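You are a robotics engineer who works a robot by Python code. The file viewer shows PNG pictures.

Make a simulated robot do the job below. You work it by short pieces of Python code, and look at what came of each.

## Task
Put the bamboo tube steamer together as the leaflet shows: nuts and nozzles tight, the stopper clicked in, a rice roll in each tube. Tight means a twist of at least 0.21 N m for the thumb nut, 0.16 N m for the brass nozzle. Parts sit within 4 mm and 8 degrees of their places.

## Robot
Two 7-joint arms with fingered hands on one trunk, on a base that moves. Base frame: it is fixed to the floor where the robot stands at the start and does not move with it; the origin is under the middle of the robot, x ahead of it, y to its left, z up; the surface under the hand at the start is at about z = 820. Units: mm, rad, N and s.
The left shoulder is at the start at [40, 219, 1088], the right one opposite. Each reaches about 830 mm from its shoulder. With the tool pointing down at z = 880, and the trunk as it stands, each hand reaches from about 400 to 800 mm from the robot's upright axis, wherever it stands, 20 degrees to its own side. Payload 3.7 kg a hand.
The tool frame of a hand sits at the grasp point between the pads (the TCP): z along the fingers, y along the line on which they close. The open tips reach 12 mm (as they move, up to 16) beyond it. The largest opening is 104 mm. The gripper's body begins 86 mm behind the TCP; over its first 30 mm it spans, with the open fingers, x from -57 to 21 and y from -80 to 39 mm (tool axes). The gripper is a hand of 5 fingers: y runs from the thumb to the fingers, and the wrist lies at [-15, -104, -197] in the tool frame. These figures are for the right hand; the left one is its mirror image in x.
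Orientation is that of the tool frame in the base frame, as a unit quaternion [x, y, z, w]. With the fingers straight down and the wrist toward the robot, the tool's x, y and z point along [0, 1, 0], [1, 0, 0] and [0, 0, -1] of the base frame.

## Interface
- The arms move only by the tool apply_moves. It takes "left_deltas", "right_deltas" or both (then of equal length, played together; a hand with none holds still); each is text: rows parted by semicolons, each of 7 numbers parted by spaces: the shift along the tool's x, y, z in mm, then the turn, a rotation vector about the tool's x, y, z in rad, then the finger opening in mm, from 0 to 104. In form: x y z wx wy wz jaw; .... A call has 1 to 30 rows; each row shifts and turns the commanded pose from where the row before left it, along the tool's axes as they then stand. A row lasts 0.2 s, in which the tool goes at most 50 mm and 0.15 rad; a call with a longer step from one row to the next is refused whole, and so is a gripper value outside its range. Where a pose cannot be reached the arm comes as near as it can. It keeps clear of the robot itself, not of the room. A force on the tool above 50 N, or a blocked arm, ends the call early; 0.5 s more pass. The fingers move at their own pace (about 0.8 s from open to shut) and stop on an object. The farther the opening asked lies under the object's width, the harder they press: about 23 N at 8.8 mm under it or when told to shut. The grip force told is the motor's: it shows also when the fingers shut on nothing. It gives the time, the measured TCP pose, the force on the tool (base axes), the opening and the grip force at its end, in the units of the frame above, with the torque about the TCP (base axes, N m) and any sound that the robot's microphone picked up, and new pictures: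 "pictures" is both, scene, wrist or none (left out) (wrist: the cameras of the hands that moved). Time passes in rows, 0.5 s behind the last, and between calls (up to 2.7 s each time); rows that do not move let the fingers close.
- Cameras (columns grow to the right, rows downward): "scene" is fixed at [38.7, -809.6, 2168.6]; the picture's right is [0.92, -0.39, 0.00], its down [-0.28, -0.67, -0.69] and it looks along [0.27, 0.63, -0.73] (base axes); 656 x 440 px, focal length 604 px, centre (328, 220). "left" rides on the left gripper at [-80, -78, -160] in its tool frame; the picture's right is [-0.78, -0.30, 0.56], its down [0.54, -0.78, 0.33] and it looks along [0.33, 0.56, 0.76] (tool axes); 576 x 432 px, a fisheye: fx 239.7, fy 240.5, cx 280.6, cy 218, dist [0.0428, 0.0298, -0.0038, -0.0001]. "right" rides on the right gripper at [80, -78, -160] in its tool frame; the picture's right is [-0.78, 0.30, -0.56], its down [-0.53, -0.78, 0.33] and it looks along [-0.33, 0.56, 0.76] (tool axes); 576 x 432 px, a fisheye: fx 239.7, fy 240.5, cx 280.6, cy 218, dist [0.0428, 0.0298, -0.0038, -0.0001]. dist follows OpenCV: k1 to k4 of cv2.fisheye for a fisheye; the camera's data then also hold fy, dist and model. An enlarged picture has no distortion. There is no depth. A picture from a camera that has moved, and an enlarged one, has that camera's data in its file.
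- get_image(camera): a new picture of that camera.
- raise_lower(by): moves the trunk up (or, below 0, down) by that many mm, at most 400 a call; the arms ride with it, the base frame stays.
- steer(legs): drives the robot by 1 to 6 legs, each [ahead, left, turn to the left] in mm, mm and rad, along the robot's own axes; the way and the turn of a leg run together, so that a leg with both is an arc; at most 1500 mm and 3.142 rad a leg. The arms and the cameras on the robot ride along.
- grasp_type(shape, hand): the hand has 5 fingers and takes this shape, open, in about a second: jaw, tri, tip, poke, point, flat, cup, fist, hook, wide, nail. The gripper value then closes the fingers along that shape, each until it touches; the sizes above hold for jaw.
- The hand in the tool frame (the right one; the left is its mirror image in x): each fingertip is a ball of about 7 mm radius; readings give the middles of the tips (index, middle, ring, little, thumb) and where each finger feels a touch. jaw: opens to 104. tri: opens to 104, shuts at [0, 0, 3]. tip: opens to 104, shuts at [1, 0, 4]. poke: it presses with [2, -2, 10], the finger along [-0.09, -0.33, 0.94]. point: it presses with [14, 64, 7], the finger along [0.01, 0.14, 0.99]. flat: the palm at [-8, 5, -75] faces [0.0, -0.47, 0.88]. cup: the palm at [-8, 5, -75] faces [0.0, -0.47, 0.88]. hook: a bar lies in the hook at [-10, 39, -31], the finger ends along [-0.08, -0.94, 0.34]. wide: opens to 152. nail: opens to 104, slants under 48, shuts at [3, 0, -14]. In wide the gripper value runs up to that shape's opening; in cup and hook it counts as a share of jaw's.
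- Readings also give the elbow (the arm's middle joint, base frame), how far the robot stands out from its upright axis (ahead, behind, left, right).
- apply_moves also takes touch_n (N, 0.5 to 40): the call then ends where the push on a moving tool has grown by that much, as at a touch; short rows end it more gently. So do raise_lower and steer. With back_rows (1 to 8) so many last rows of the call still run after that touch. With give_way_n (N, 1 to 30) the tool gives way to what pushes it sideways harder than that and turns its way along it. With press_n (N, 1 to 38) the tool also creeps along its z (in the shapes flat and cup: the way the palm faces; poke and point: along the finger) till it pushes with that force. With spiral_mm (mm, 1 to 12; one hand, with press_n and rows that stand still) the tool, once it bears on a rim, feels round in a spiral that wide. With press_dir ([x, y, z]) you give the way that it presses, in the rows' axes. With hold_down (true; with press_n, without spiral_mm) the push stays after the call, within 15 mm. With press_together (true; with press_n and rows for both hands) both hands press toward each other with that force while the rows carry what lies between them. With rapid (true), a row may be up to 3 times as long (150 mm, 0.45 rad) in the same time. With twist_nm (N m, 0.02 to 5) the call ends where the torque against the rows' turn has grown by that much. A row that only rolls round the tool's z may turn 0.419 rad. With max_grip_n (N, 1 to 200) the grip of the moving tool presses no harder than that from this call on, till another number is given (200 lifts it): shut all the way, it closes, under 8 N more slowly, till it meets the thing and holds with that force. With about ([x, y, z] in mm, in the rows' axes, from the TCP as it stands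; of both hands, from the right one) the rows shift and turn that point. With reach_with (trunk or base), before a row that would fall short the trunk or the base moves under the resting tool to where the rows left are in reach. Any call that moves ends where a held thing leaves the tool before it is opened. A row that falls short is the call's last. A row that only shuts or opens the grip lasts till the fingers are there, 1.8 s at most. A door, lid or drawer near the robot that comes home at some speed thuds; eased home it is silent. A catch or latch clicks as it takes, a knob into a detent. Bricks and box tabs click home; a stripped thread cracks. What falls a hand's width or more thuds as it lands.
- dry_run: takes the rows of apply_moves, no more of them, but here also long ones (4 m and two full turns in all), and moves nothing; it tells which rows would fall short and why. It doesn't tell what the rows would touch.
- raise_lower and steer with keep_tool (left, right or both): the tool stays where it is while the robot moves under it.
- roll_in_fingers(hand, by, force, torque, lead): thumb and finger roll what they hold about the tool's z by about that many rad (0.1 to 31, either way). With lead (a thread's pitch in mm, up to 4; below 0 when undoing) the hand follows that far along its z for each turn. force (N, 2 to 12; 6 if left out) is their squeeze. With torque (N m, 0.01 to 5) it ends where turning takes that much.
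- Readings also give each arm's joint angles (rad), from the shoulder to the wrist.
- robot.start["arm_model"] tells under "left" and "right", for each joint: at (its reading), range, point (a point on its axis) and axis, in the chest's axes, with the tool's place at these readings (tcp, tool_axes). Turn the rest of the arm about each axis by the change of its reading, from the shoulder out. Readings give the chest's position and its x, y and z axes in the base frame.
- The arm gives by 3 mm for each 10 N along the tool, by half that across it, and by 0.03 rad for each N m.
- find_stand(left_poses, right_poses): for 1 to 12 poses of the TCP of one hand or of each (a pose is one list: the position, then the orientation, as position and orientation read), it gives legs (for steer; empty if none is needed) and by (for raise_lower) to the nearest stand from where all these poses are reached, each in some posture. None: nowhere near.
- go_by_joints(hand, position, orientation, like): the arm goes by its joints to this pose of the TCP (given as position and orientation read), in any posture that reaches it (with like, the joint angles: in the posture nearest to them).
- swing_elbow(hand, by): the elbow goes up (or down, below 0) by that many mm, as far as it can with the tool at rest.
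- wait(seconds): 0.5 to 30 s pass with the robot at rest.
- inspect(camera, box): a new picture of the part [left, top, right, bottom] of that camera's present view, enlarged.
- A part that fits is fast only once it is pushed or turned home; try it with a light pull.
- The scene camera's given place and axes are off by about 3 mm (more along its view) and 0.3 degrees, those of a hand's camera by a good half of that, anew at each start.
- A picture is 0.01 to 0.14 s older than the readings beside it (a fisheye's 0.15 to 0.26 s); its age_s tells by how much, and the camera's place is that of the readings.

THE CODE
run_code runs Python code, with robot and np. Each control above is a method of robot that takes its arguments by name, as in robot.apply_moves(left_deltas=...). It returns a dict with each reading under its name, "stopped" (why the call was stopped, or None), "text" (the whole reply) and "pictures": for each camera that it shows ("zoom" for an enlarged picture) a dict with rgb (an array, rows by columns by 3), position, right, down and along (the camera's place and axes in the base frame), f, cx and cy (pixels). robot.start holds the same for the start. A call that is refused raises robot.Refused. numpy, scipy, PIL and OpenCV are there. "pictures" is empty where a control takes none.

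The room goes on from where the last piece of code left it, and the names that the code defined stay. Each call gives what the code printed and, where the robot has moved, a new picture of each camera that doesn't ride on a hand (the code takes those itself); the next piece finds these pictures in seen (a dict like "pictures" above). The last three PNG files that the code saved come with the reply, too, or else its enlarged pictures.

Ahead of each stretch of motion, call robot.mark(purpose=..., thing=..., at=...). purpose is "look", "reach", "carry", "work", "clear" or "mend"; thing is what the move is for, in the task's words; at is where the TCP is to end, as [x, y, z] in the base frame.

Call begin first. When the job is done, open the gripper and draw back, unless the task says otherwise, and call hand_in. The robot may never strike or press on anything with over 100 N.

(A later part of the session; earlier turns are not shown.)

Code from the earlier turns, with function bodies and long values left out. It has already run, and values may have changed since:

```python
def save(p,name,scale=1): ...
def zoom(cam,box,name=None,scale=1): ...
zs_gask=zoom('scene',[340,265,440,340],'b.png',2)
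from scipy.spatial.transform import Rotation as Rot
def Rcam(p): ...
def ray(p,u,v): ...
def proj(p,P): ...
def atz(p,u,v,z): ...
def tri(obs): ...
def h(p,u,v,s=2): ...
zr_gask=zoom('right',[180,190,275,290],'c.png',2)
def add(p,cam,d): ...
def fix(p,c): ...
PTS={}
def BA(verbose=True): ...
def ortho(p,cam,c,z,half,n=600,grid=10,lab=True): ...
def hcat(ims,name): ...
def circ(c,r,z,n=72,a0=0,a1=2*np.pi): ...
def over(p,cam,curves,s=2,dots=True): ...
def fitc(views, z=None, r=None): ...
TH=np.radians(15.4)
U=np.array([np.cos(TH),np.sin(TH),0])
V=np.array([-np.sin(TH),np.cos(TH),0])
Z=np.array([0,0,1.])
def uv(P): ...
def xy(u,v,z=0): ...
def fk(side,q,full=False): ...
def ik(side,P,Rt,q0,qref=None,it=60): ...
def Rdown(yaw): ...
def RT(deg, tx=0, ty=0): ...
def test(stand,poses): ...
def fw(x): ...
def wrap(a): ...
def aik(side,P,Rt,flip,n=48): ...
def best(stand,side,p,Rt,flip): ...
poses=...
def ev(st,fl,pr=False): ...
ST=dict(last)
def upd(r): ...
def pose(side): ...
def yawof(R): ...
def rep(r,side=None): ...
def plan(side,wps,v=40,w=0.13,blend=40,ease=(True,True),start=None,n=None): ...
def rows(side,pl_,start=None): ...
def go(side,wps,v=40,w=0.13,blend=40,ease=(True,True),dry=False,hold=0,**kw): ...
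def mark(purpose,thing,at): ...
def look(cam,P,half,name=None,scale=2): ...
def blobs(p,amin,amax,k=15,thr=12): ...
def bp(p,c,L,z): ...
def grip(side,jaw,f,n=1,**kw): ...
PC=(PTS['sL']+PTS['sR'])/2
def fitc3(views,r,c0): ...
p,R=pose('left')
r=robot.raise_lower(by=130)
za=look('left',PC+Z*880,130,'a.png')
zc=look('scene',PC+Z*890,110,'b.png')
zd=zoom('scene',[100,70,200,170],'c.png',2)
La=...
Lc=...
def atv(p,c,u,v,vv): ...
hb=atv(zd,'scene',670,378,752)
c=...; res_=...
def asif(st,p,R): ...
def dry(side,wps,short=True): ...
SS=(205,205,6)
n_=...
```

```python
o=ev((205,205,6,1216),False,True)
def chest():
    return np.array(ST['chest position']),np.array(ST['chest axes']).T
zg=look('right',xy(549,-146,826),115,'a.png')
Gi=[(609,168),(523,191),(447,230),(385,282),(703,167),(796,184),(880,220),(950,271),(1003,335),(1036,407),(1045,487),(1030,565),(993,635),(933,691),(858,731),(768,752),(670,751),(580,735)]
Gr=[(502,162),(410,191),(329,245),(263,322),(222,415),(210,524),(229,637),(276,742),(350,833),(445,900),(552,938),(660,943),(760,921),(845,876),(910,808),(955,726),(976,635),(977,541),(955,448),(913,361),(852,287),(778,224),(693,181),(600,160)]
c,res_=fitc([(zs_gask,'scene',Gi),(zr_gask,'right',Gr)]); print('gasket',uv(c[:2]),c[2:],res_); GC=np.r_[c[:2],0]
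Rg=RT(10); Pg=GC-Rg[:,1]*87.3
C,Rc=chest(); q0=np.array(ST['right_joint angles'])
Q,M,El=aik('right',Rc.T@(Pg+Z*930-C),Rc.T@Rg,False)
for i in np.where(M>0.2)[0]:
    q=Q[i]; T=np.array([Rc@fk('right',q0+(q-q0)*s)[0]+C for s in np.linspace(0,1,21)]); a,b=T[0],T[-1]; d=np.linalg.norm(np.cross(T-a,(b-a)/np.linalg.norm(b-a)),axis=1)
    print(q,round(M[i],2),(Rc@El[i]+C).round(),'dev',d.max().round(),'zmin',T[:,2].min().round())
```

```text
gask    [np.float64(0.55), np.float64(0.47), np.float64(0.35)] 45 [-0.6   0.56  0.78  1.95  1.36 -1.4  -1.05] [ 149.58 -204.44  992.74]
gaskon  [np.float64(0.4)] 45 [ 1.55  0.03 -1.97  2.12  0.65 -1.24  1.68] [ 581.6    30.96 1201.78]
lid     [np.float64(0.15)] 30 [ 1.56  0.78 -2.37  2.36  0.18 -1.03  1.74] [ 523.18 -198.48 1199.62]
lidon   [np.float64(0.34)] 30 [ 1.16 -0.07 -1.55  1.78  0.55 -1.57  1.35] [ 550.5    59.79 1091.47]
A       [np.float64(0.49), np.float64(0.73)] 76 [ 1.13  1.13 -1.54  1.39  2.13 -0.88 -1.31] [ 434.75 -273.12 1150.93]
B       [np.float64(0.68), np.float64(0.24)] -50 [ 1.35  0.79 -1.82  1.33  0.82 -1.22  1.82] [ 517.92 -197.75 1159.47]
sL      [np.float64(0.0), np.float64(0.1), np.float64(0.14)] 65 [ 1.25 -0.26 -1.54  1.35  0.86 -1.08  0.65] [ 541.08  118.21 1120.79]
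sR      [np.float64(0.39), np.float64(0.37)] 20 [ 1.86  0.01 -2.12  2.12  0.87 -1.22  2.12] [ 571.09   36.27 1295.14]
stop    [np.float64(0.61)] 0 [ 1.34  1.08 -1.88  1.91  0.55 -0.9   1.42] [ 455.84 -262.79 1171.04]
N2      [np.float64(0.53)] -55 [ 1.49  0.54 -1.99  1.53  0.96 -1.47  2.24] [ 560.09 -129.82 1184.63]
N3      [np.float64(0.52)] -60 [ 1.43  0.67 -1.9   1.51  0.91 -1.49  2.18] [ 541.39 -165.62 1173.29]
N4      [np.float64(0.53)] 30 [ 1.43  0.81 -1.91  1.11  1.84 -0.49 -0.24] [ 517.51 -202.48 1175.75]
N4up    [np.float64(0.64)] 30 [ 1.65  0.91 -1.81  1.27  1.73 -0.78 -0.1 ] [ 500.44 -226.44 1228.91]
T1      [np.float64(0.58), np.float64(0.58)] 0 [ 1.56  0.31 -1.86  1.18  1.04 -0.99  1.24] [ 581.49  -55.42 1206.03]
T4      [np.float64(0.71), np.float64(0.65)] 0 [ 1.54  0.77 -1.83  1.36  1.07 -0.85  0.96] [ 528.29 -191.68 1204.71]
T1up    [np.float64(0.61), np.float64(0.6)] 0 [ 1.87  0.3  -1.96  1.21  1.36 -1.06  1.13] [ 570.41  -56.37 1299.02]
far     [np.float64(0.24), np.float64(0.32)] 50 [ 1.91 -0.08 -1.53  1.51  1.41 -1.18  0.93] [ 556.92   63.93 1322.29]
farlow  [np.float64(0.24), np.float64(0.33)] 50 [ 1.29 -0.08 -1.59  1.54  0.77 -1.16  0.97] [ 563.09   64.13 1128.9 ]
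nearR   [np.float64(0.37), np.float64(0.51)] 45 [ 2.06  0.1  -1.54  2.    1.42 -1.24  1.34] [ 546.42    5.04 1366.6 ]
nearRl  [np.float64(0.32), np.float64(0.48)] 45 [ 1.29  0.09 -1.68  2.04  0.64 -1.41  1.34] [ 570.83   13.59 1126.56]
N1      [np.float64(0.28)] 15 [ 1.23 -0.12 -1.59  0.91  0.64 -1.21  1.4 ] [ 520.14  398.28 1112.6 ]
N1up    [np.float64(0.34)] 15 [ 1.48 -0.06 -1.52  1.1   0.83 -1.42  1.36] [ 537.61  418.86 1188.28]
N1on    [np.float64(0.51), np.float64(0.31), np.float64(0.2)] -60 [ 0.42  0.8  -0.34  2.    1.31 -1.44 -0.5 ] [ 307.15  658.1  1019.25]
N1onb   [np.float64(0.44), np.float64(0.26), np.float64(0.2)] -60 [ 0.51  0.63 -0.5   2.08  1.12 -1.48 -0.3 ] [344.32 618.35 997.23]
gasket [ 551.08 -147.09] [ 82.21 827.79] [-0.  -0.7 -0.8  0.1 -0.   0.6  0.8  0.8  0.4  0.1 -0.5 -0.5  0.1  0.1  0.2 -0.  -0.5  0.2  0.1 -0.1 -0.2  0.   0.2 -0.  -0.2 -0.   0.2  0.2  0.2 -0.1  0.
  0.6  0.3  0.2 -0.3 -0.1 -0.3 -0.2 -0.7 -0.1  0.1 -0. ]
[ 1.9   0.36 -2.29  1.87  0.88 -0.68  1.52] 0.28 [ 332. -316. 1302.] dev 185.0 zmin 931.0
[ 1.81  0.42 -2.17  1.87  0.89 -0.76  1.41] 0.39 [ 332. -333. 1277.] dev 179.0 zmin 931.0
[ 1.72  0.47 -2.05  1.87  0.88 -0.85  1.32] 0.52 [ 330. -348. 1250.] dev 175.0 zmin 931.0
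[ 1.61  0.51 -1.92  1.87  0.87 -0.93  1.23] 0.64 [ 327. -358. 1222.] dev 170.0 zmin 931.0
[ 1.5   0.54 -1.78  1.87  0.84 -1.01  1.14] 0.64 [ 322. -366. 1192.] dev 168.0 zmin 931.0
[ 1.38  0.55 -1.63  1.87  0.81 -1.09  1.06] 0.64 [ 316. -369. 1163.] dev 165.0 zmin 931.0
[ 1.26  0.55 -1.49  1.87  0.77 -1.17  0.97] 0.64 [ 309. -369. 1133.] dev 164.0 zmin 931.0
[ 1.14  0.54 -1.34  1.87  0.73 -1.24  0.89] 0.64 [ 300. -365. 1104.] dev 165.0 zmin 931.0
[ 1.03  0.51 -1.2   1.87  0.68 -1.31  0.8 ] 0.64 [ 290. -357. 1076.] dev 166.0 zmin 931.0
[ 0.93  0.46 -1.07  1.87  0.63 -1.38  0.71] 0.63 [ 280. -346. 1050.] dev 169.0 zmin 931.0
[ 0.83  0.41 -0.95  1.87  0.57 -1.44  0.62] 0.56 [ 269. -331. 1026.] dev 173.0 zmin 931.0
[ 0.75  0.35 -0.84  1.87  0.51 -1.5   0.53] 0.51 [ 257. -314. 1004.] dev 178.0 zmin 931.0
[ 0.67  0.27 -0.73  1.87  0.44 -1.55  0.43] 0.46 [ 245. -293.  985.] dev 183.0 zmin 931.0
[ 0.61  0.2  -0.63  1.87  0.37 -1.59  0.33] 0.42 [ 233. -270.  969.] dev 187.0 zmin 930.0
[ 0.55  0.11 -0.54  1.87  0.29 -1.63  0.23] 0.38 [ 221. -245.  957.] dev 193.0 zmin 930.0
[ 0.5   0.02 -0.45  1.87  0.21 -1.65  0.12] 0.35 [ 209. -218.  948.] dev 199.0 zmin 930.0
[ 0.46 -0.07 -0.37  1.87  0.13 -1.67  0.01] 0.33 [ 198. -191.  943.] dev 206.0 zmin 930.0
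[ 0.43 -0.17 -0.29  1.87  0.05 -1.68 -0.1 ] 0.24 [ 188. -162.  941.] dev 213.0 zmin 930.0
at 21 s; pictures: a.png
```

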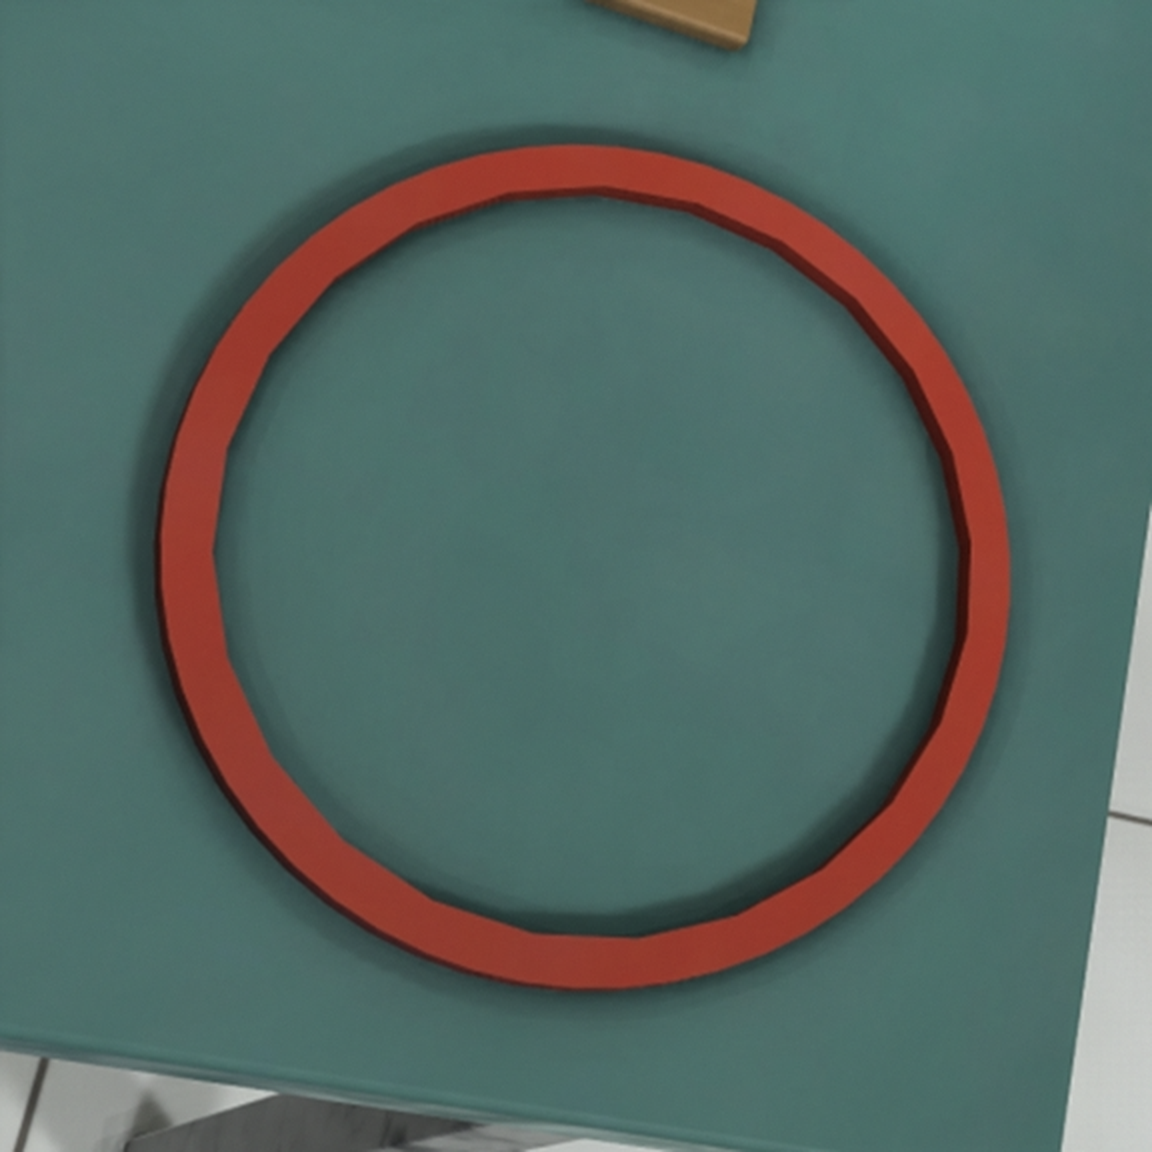

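```python
W=bp(zr_gask,'right',Gr,827.8)-GC; a=np.degrees(np.arctan2(W@V,W@U)); print(np.sort(a%15).round(1))
a0=np.degrees(np.angle(np.exp(1j*np.radians(a*24)).mean()))/24; yg=(a0+7.5)%15; yg=yg+15*(yg<4); print(a0,yg)
Rg=RT(yg); Pg=GC-Rg[:,1]*87.0
mark('reach','gasket',Pg+Z*822)
r=robot.go_by_joints(hand='right',position=list(map(float,Pg+Z*915)),orientation=list(map(float,Rot.from_matrix(Rg).as_quat())),like=[1.5,0.54,-1.78,1.87,0.84,-1.01,1.14]); rep(r,'right')
pr2=robot.get_image(camera='right')['pictures']['right']; save(pr2,'a.png',2)
zg2=look('right',Pg+Z*826+Rg[:,1]*30,90,'b.png')
```

```text
[0.  0.1 0.1 0.1 0.2 0.2 0.2 0.2 0.3 0.3 0.3 0.3 0.4 0.5 0.5 0.5 0.5 0.6 0.6 0.7 0.7 0.7 0.7 0.7]
0.3970880347614887 7.897088034761489
t 25.8 stopped: None
  right uvz [ 462.7  -158.57  914.9 ] yaw 7.8 zax [-0.   -0.01 -1.  ] F [-0.53  0.35  0.1 ] T [-0.01 -0.03  0.01] w 103.7 g 0.1
    q [1.422, 0.531, -1.73, 1.866, 0.778, -1.065, 1.168] elbow [ 213. -438. 1172.]
at 26 s; pictures: scene, a.png, b.png
```

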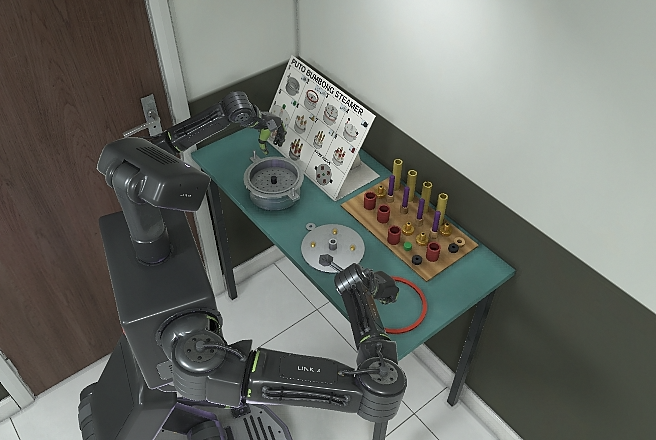

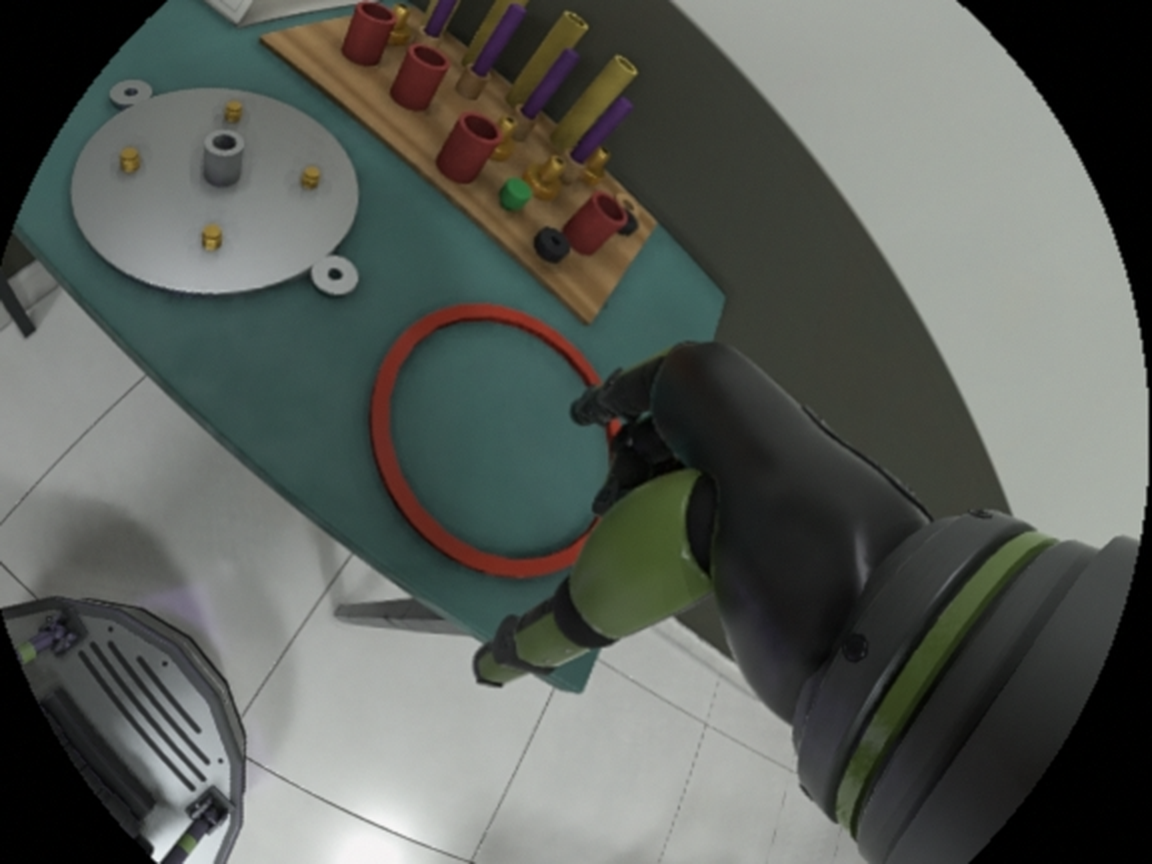

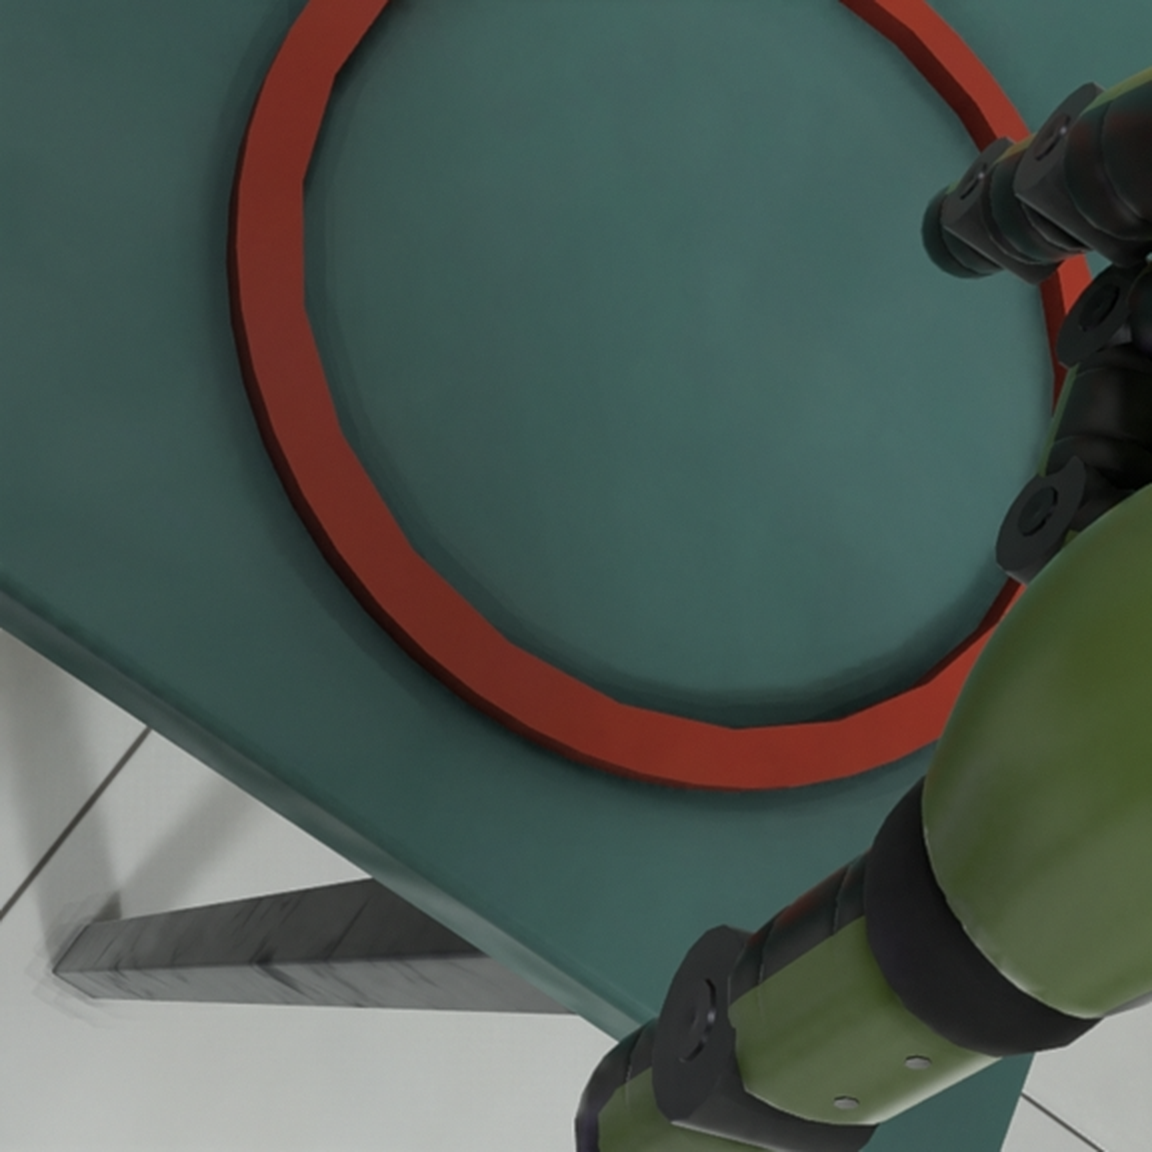

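```python
zr2_lid=zoom('right',[30,35,185,155],'a.png',2)
zs2_lid=look('scene',PTS['neck']-Z*20,100,'b.png')
zr2_tray=zoom('right',[205,10,335,165],'c.png',2)
```

```text
at 26 s; pictures: a.png, b.png, c.png
```

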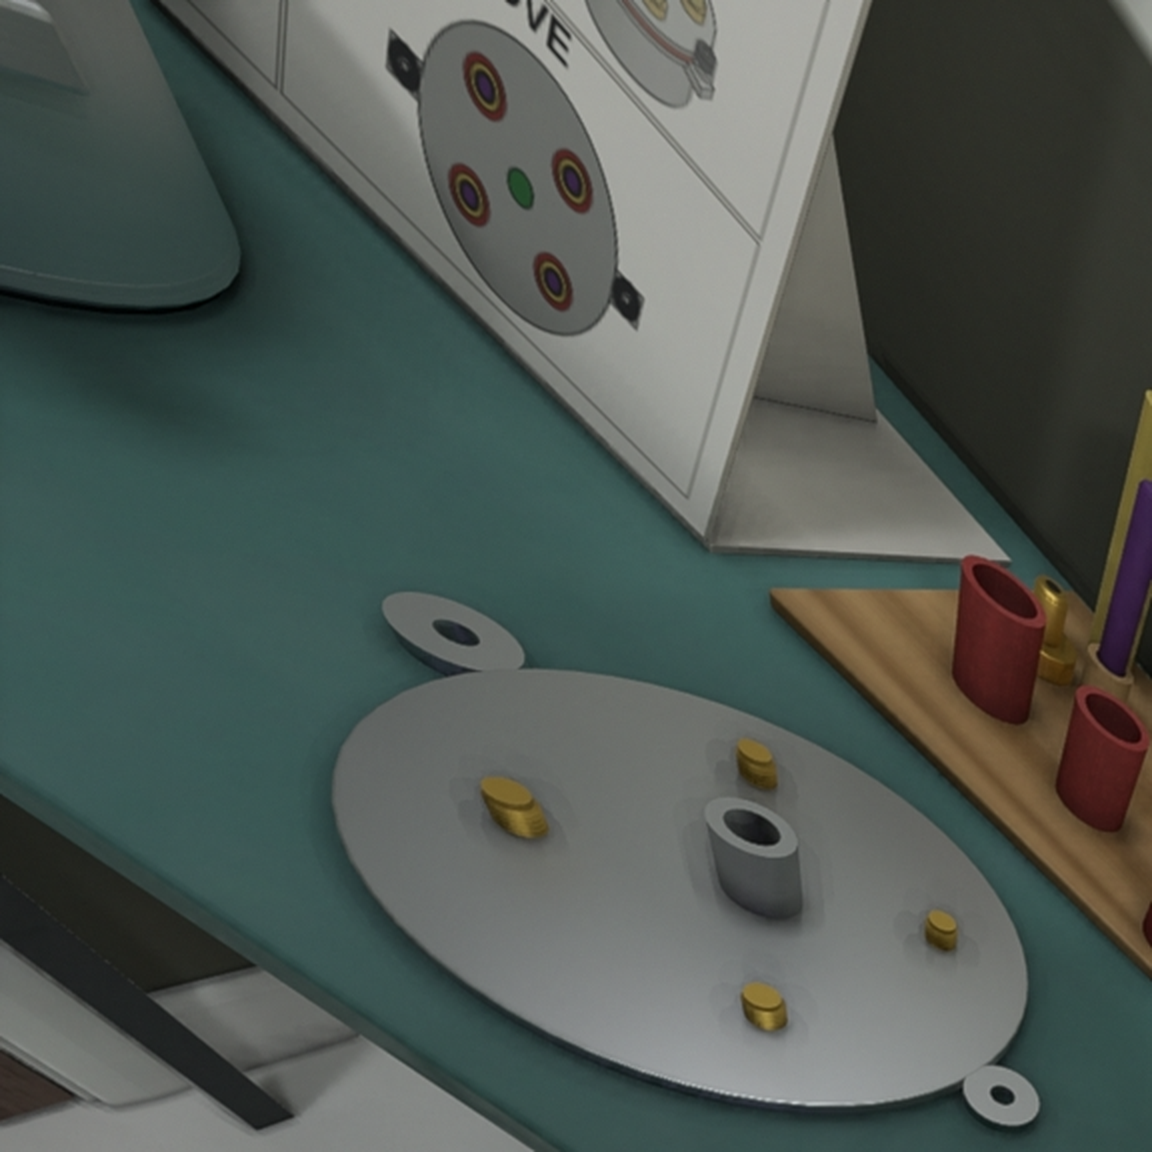

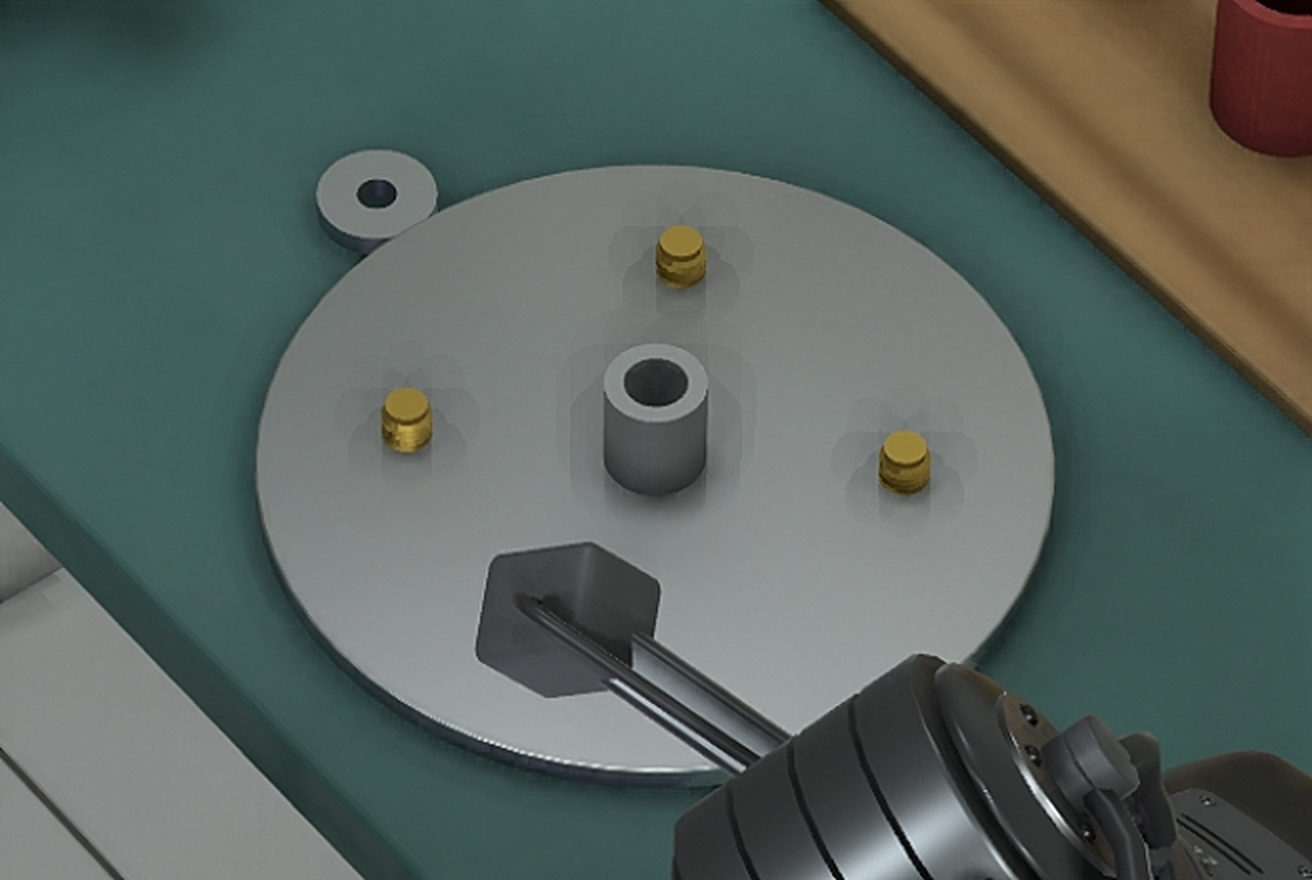

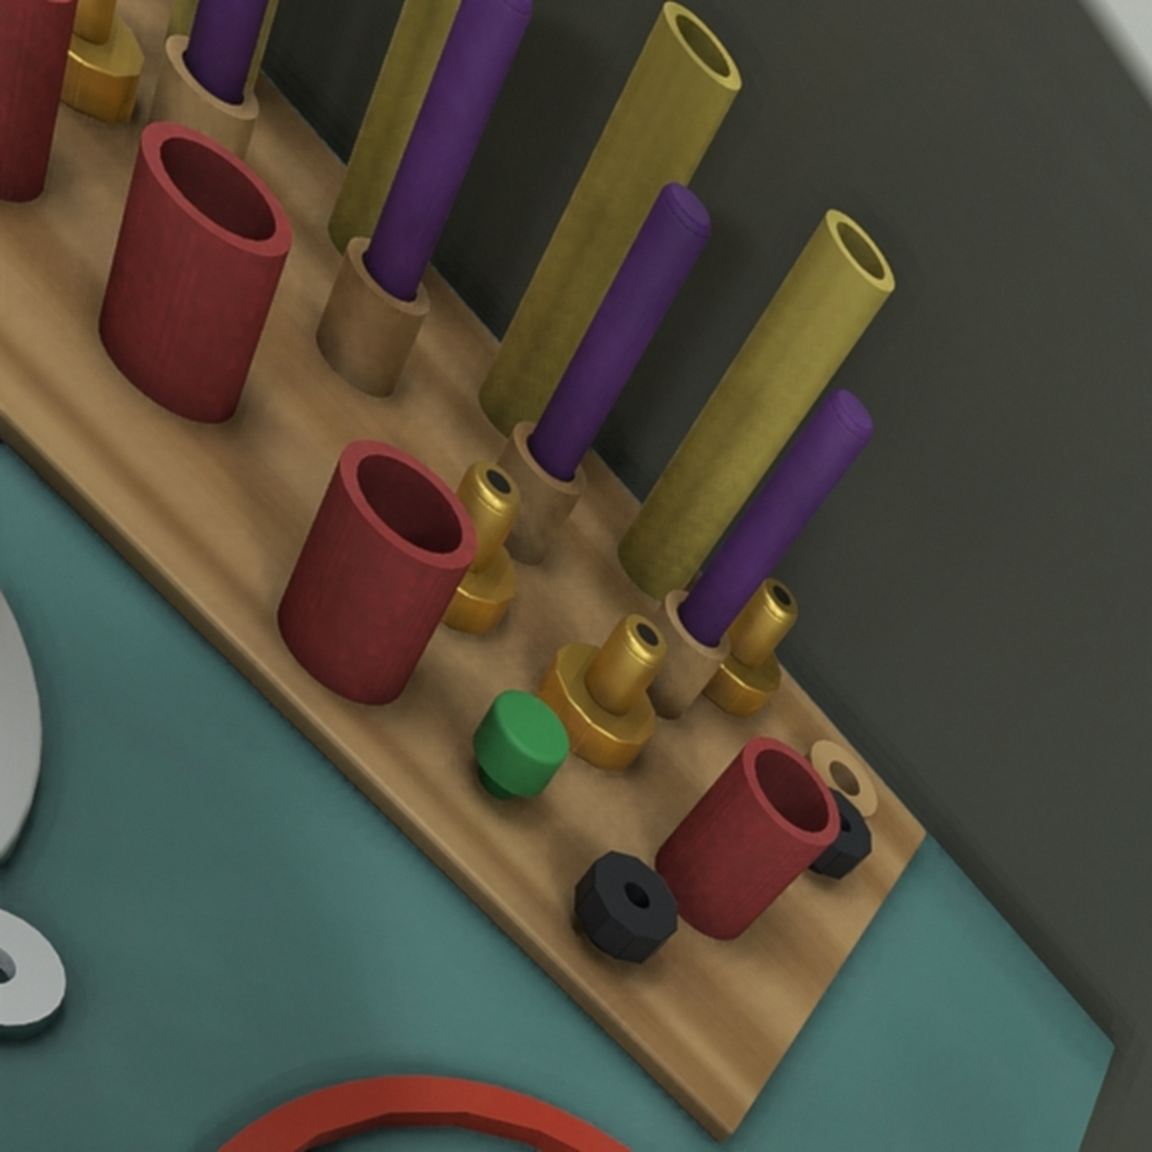

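```python
add(zr2_lid,'right',dict(l1=(754,752),l2=(941,922),l3=(763,996),l4=(507,792),neck=(752,827),eL=(456,632),eR=(1002,1095),N1=(1052,586),lf3=(1010,561)))
add(zs2_lid,'scene',dict(l1=(681,241),l2=(905,447),l4=(407,404),neck=(656,382),eL=(377,193)))
add(zr2_tray,'right',dict(T3=(703,47),T4=(860,252),S2=(218,189),S3=(409,504),S4=(793,792),N2=(498,482),N3=(647,634),N4=(782,596),A=(637,895),stop=(532,728),ring=(844,778)))
_=BA(False)
for k in ['sL','sR','neck','eL','eR','l1','l2','l3','l4','c1','A','B','stop','N1','N2','N3','N4','T1','T4']: print(k,uv(PTS[k]))
G2=[(335,76),(303,182),(306,305),(343,434),(414,550),(508,641),(620,703),(735,729),(840,720),(926,683),(979,628)]
c,res_=fitc([(zs_gask,'scene',Gi),(zr_gask,'right',Gr),(zg2,'right',G2)]); print('gasket',uv(c[:2]),c[2:],res_)
c2,res_=fitc([(zg2,'right',G2)],z=c[3]); print('gasket now',uv(c2[:2]),c2[2:],res_)
c3,res_=fitc([(zg2,'right',[(237,230),(245,345),(285,465),(360,580),(470,688),(600,757),(740,788),(860,774)])],z=c[3]); print('outer',uv(c3[:2]),c3[2:],res_)
GC=np.r_[c2[:2],0]; GZ=c[3]
Pg=GC-Rg[:,1]*(c2[2]*np.cos(np.pi/24)+c3[2])/2
go('right',[(Pg+Z*875,Rg,40),(Pg+Z*838,Rg,24)],v=22,blend=15); print(ST['right_fingertips'])
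zg3=look('right',Pg+Z*832,45,'a.png')
```

```text
cal [[-1.19 -1.21  3.96 -4.29 -1.06 -6.51]
 [ 0.64  0.37 -0.89 -3.16 -0.01 -3.22]
 [ 0.87  1.54  1.99 -0.18  1.57 -5.51]] cost 79.93081760234682
sL [546.29 507.02 929.03]
sR [544.82 295.06 929.  ]
neck [547.71 107.44 853.12]
eL [546.65 213.39 827.  ]
eR [548.82   1.6  827.  ]
l1 [588.21 148.87 837.85]
l2 [589.08  67.01 837.82]
l3 [507.    65.75 837.91]
l4 [506.29 147.75 837.95]
c1 [ 677.25 -149.97  828.42]
A [699.73 -84.47 845.78]
B [ 812.98 -117.29  845.72]
stop [709.89 -34.07 851.9 ]
N1 [800.72 185.94 864.12]
N2 [761.75  18.5  864.07]
N3 [766.88 -36.92 863.97]
N4 [849.25 -53.35 864.01]
T1 [858.95 180.09 939.55]
T4 [859.61 -11.58 939.53]
gasket [ 551.22 -147.75] [ 82.3  827.58] [-0.1 -0.7 -0.7  0.2 -0.2  0.4  0.6  0.6  0.2 -0.1 -0.8 -0.7 -0.1 -0.   0.2 -0.  -0.5  0.3  0.4  0.2 -0.   0.1  0.2 -0.1 -0.3 -0.2 -0.1 -0.1 -0.2 -0.5 -0.2
  0.3  0.1  0.1 -0.3 -0.1 -0.1  0.  -0.5  0.2  0.4  0.3 -0.2 -0.1 -0.3  0.1  0.3  0.5  0.6  0.7  0.8  0.7 -1.1]
gasket now [ 549.9  -147.92] [ 81.55 827.58] [ 0.3  0.1 -0.3 -0.2 -0.2 -0.1  0.   0.2  0.5  0.6 -1. ]
outer [ 551.58 -148.21] [ 92.78 827.58] [-0.4  0.2  0.4 -0.1 -0.  -0.3  0.   0.2]
t 27.5 stopped: None
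  > right joints allow a turn about the tool's z of: [2.793, -0.524]
  right uvz [ 465.29 -160.11  837.6 ] yaw 7.9 zax [ 0.  0. -1.] F [-0.67 -0.54 -0.9 ] T [ 0.01 -0.01 -0.01] w 27.1 g 5.1
    q [1.265, 0.499, -1.782, 1.744, 0.597, -0.948, 1.213] elbow [ 208. -428. 1128.]
[[1.7, 19.8, -12.9], [-8.7, -4.4, -47.6], [-25.4, -6.7, -55.2], [-35.8, -9.3, -61.4], [2.0, -22.6, -15.5]]
at 27 s; pictures: scene, a.png
```

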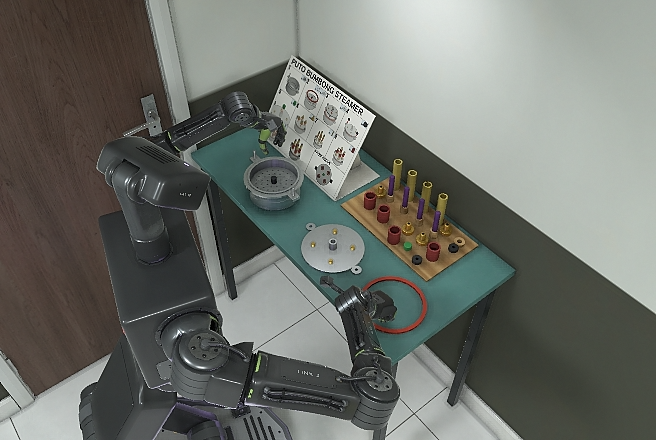

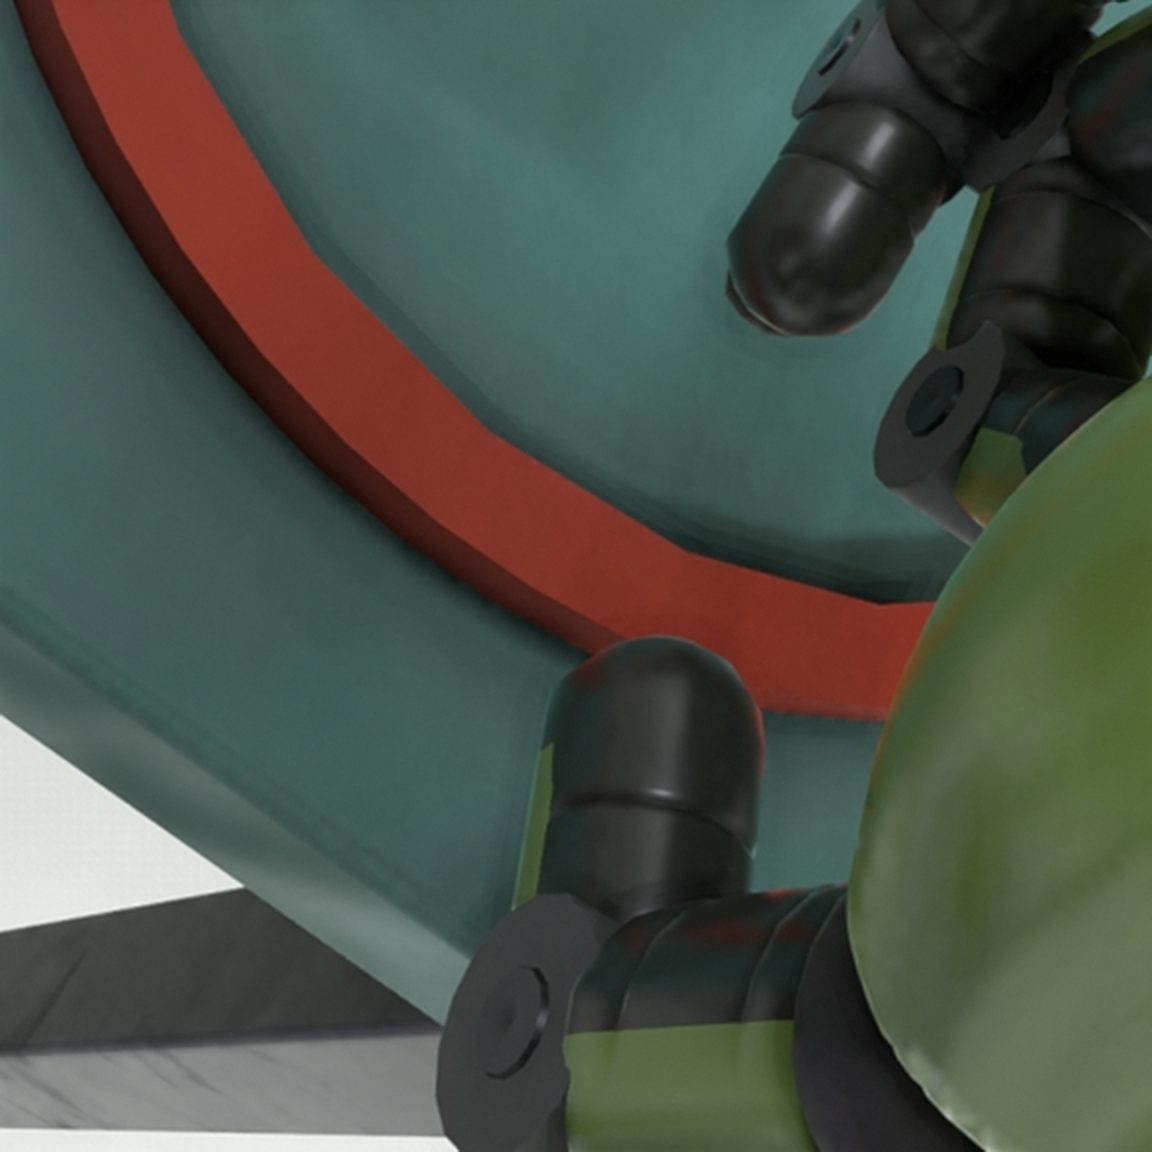

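```python
T=Pg-2.5*Rg[:,0]+1.0*Rg[:,1]
go('right',[(T+Z*824,Rg,24),(T+Z*808,Rg,24)],v=[8,4],blend=3,ease=(False,False),touch_n=2.5)
print(ST['right_fingertips'])
zg3=look('right',Pg+Z*826,40,'a.png')
```

```text
t 29.5 stopped: stopped in row 6 (right hand): the force on the tool changed by as much as was asked; the commanded pose now lies on the row's line, as far along as the tool got
  > right joints allow a turn about the tool's z of: [2.618, -0.524]
  > stopped in row 6 (right hand): the force on the tool changed by as much as was asked; the commanded pose now lies on the row's line, as far along as the tool got
  right uvz [ 466.98 -160.37  813.1 ] yaw 8.4 zax [ 0.  0. -1.] F [-0.24  0.27  0.5 ] T [ 0.02 -0.03  0.02] w 23.9 g 0.0
    q [1.213, 0.482, -1.785, 1.684, 0.555, -0.904, 1.206] elbow [ 206. -417. 1115.]
     right_touch [[5.4, 14.1, -6.9], None, None, None, None]
[[3.2, 19.0, -13.7], [-8.7, -4.4, -47.6], [-25.3, -7.9, -54.3], [-35.8, -9.3, -61.4], [1.9, -20.4, -15.1]]
at 30 s; pictures: scene, a.png
```

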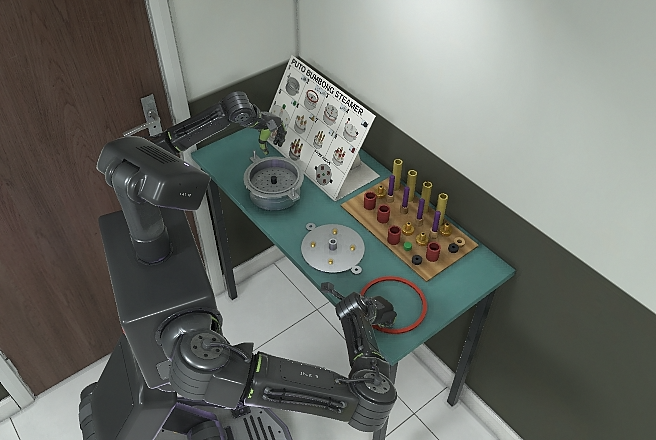

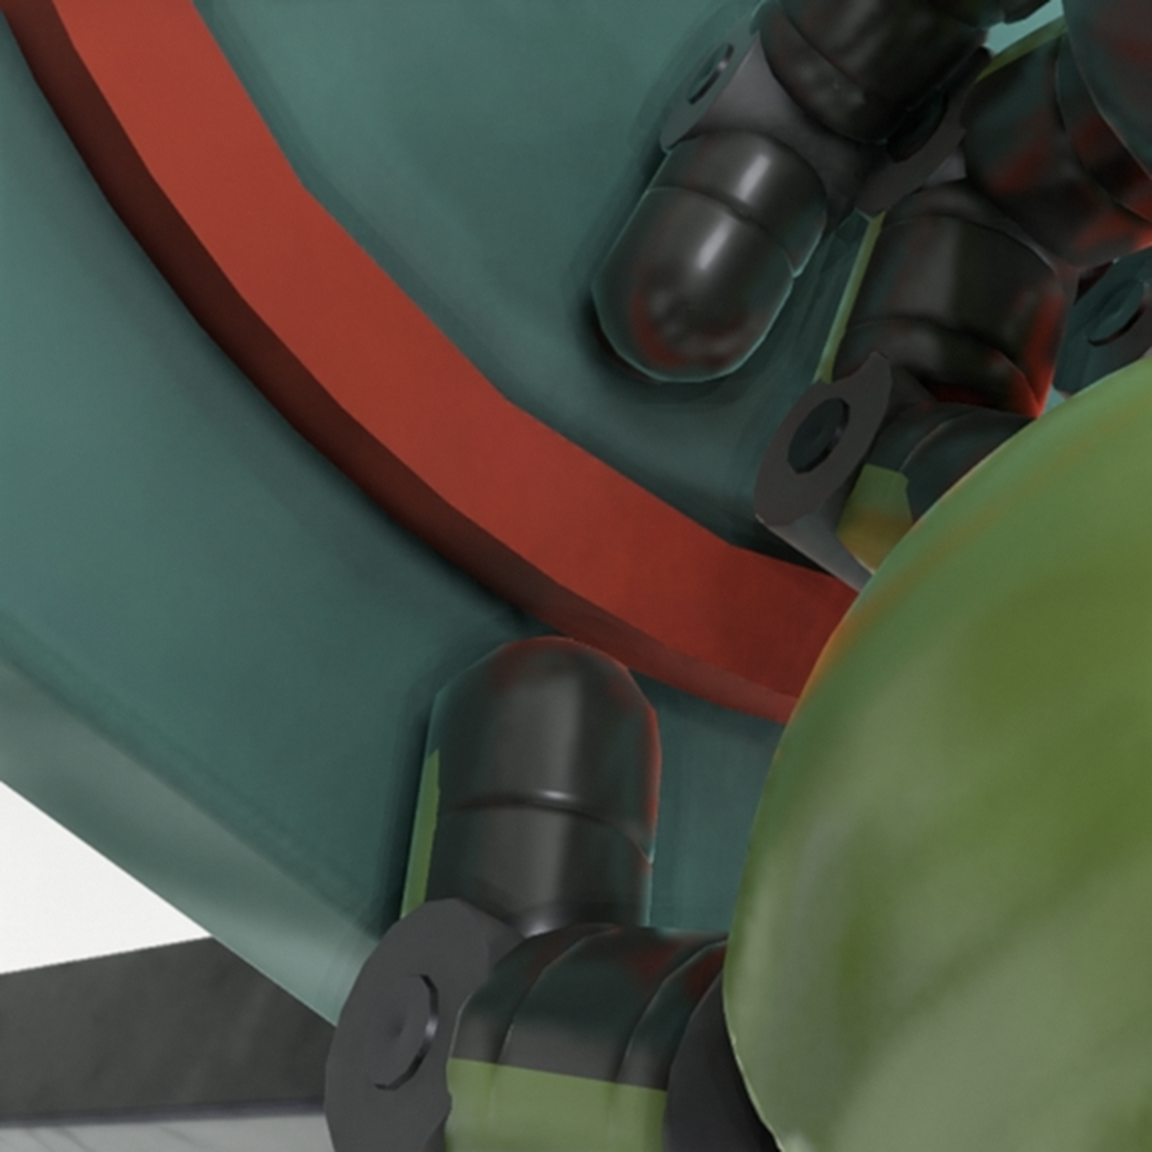

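```python
grip('right',0,10,n=3,press_n=3)
zg3=look('right',Pg+Z*826,40,'a.png')
```

```text
t 32.2 stopped: None
  > right joints allow a turn about the tool's z of: [2.618, -0.524]
  right uvz [ 466.83 -161.67  813.9 ] yaw 8.0 zax [ 0.  0. -1.] F [-0.38 -1.76  2.9 ] T [ 0.02 -0.04 -0.05] w 2.1 g 10.0
    q [1.213, 0.483, -1.785, 1.686, 0.555, -0.904, 1.206] elbow [ 207. -420. 1116.]
     right_mean force [-1.45, -1.33, 3.43]
     right_touch [[10.1, -0.2, -7.7], None, None, None, [4.4, -8.5, -12.1]]
    tips [[7.8, 5.0, -13.4], [-7.9, -3.8, -57.7], [-25.1, -5.8, -65.2], [-37.2, -5.3, -70.6], [3.6, -13.0, -14.8]]
at 32 s; pictures: scene, a.png
```

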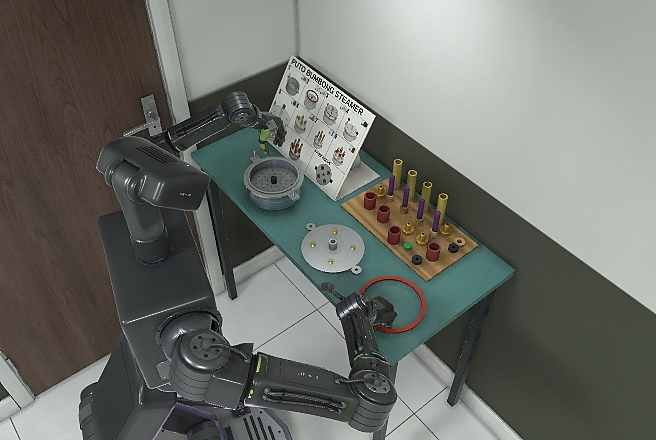

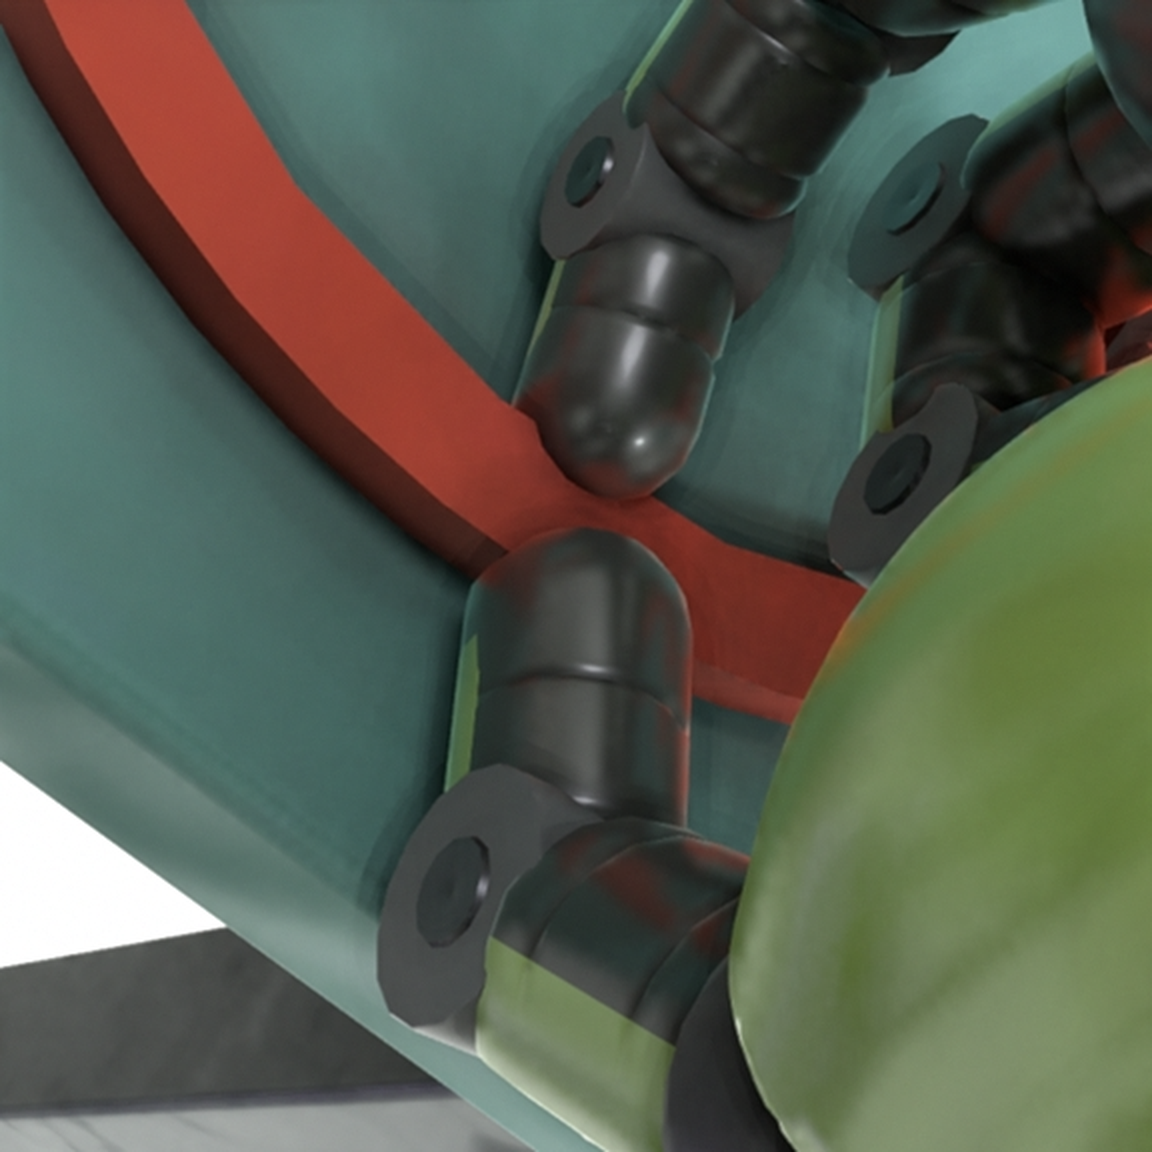

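```python
p,R=pose('right')
mark('carry','gasket',xy(474,351,892))
go('right',[(p+Z*32,)],v=8,ease=(False,False))
print(ST['right_fingertips'])
pr3=robot.get_image(camera='right')['pictures']['right']; save(pr3,'a.png',2)
zs=look('scene',GC+Z*840,120,'b.png')
```

```text
t 33.4 stopped: None
  > right joints allow a turn about the tool's z of: [2.793, -0.524]
  right uvz [ 467.29 -161.49  845.1 ] yaw 8.3 zax [ 0.  0. -1.] F [ 0.17 -0.15  0.5 ] T [-0.    0.02 -0.04] w 2.6 g 10.6
    q [1.265, 0.51, -1.759, 1.754, 0.618, -0.956, 1.18] elbow [ 207. -426. 1128.]
     right_touch [[1.6, 0.3, -10.1], None, None, None, [0.4, -6.7, -9.8]]
[[4.3, 6.1, -12.9], [-8.2, -2.3, -58.8], [-25.1, -5.1, -64.8], [-37.2, -4.9, -71.4], [1.6, -12.2, -15.3]]
at 33 s; pictures: scene, a.png, b.png
```

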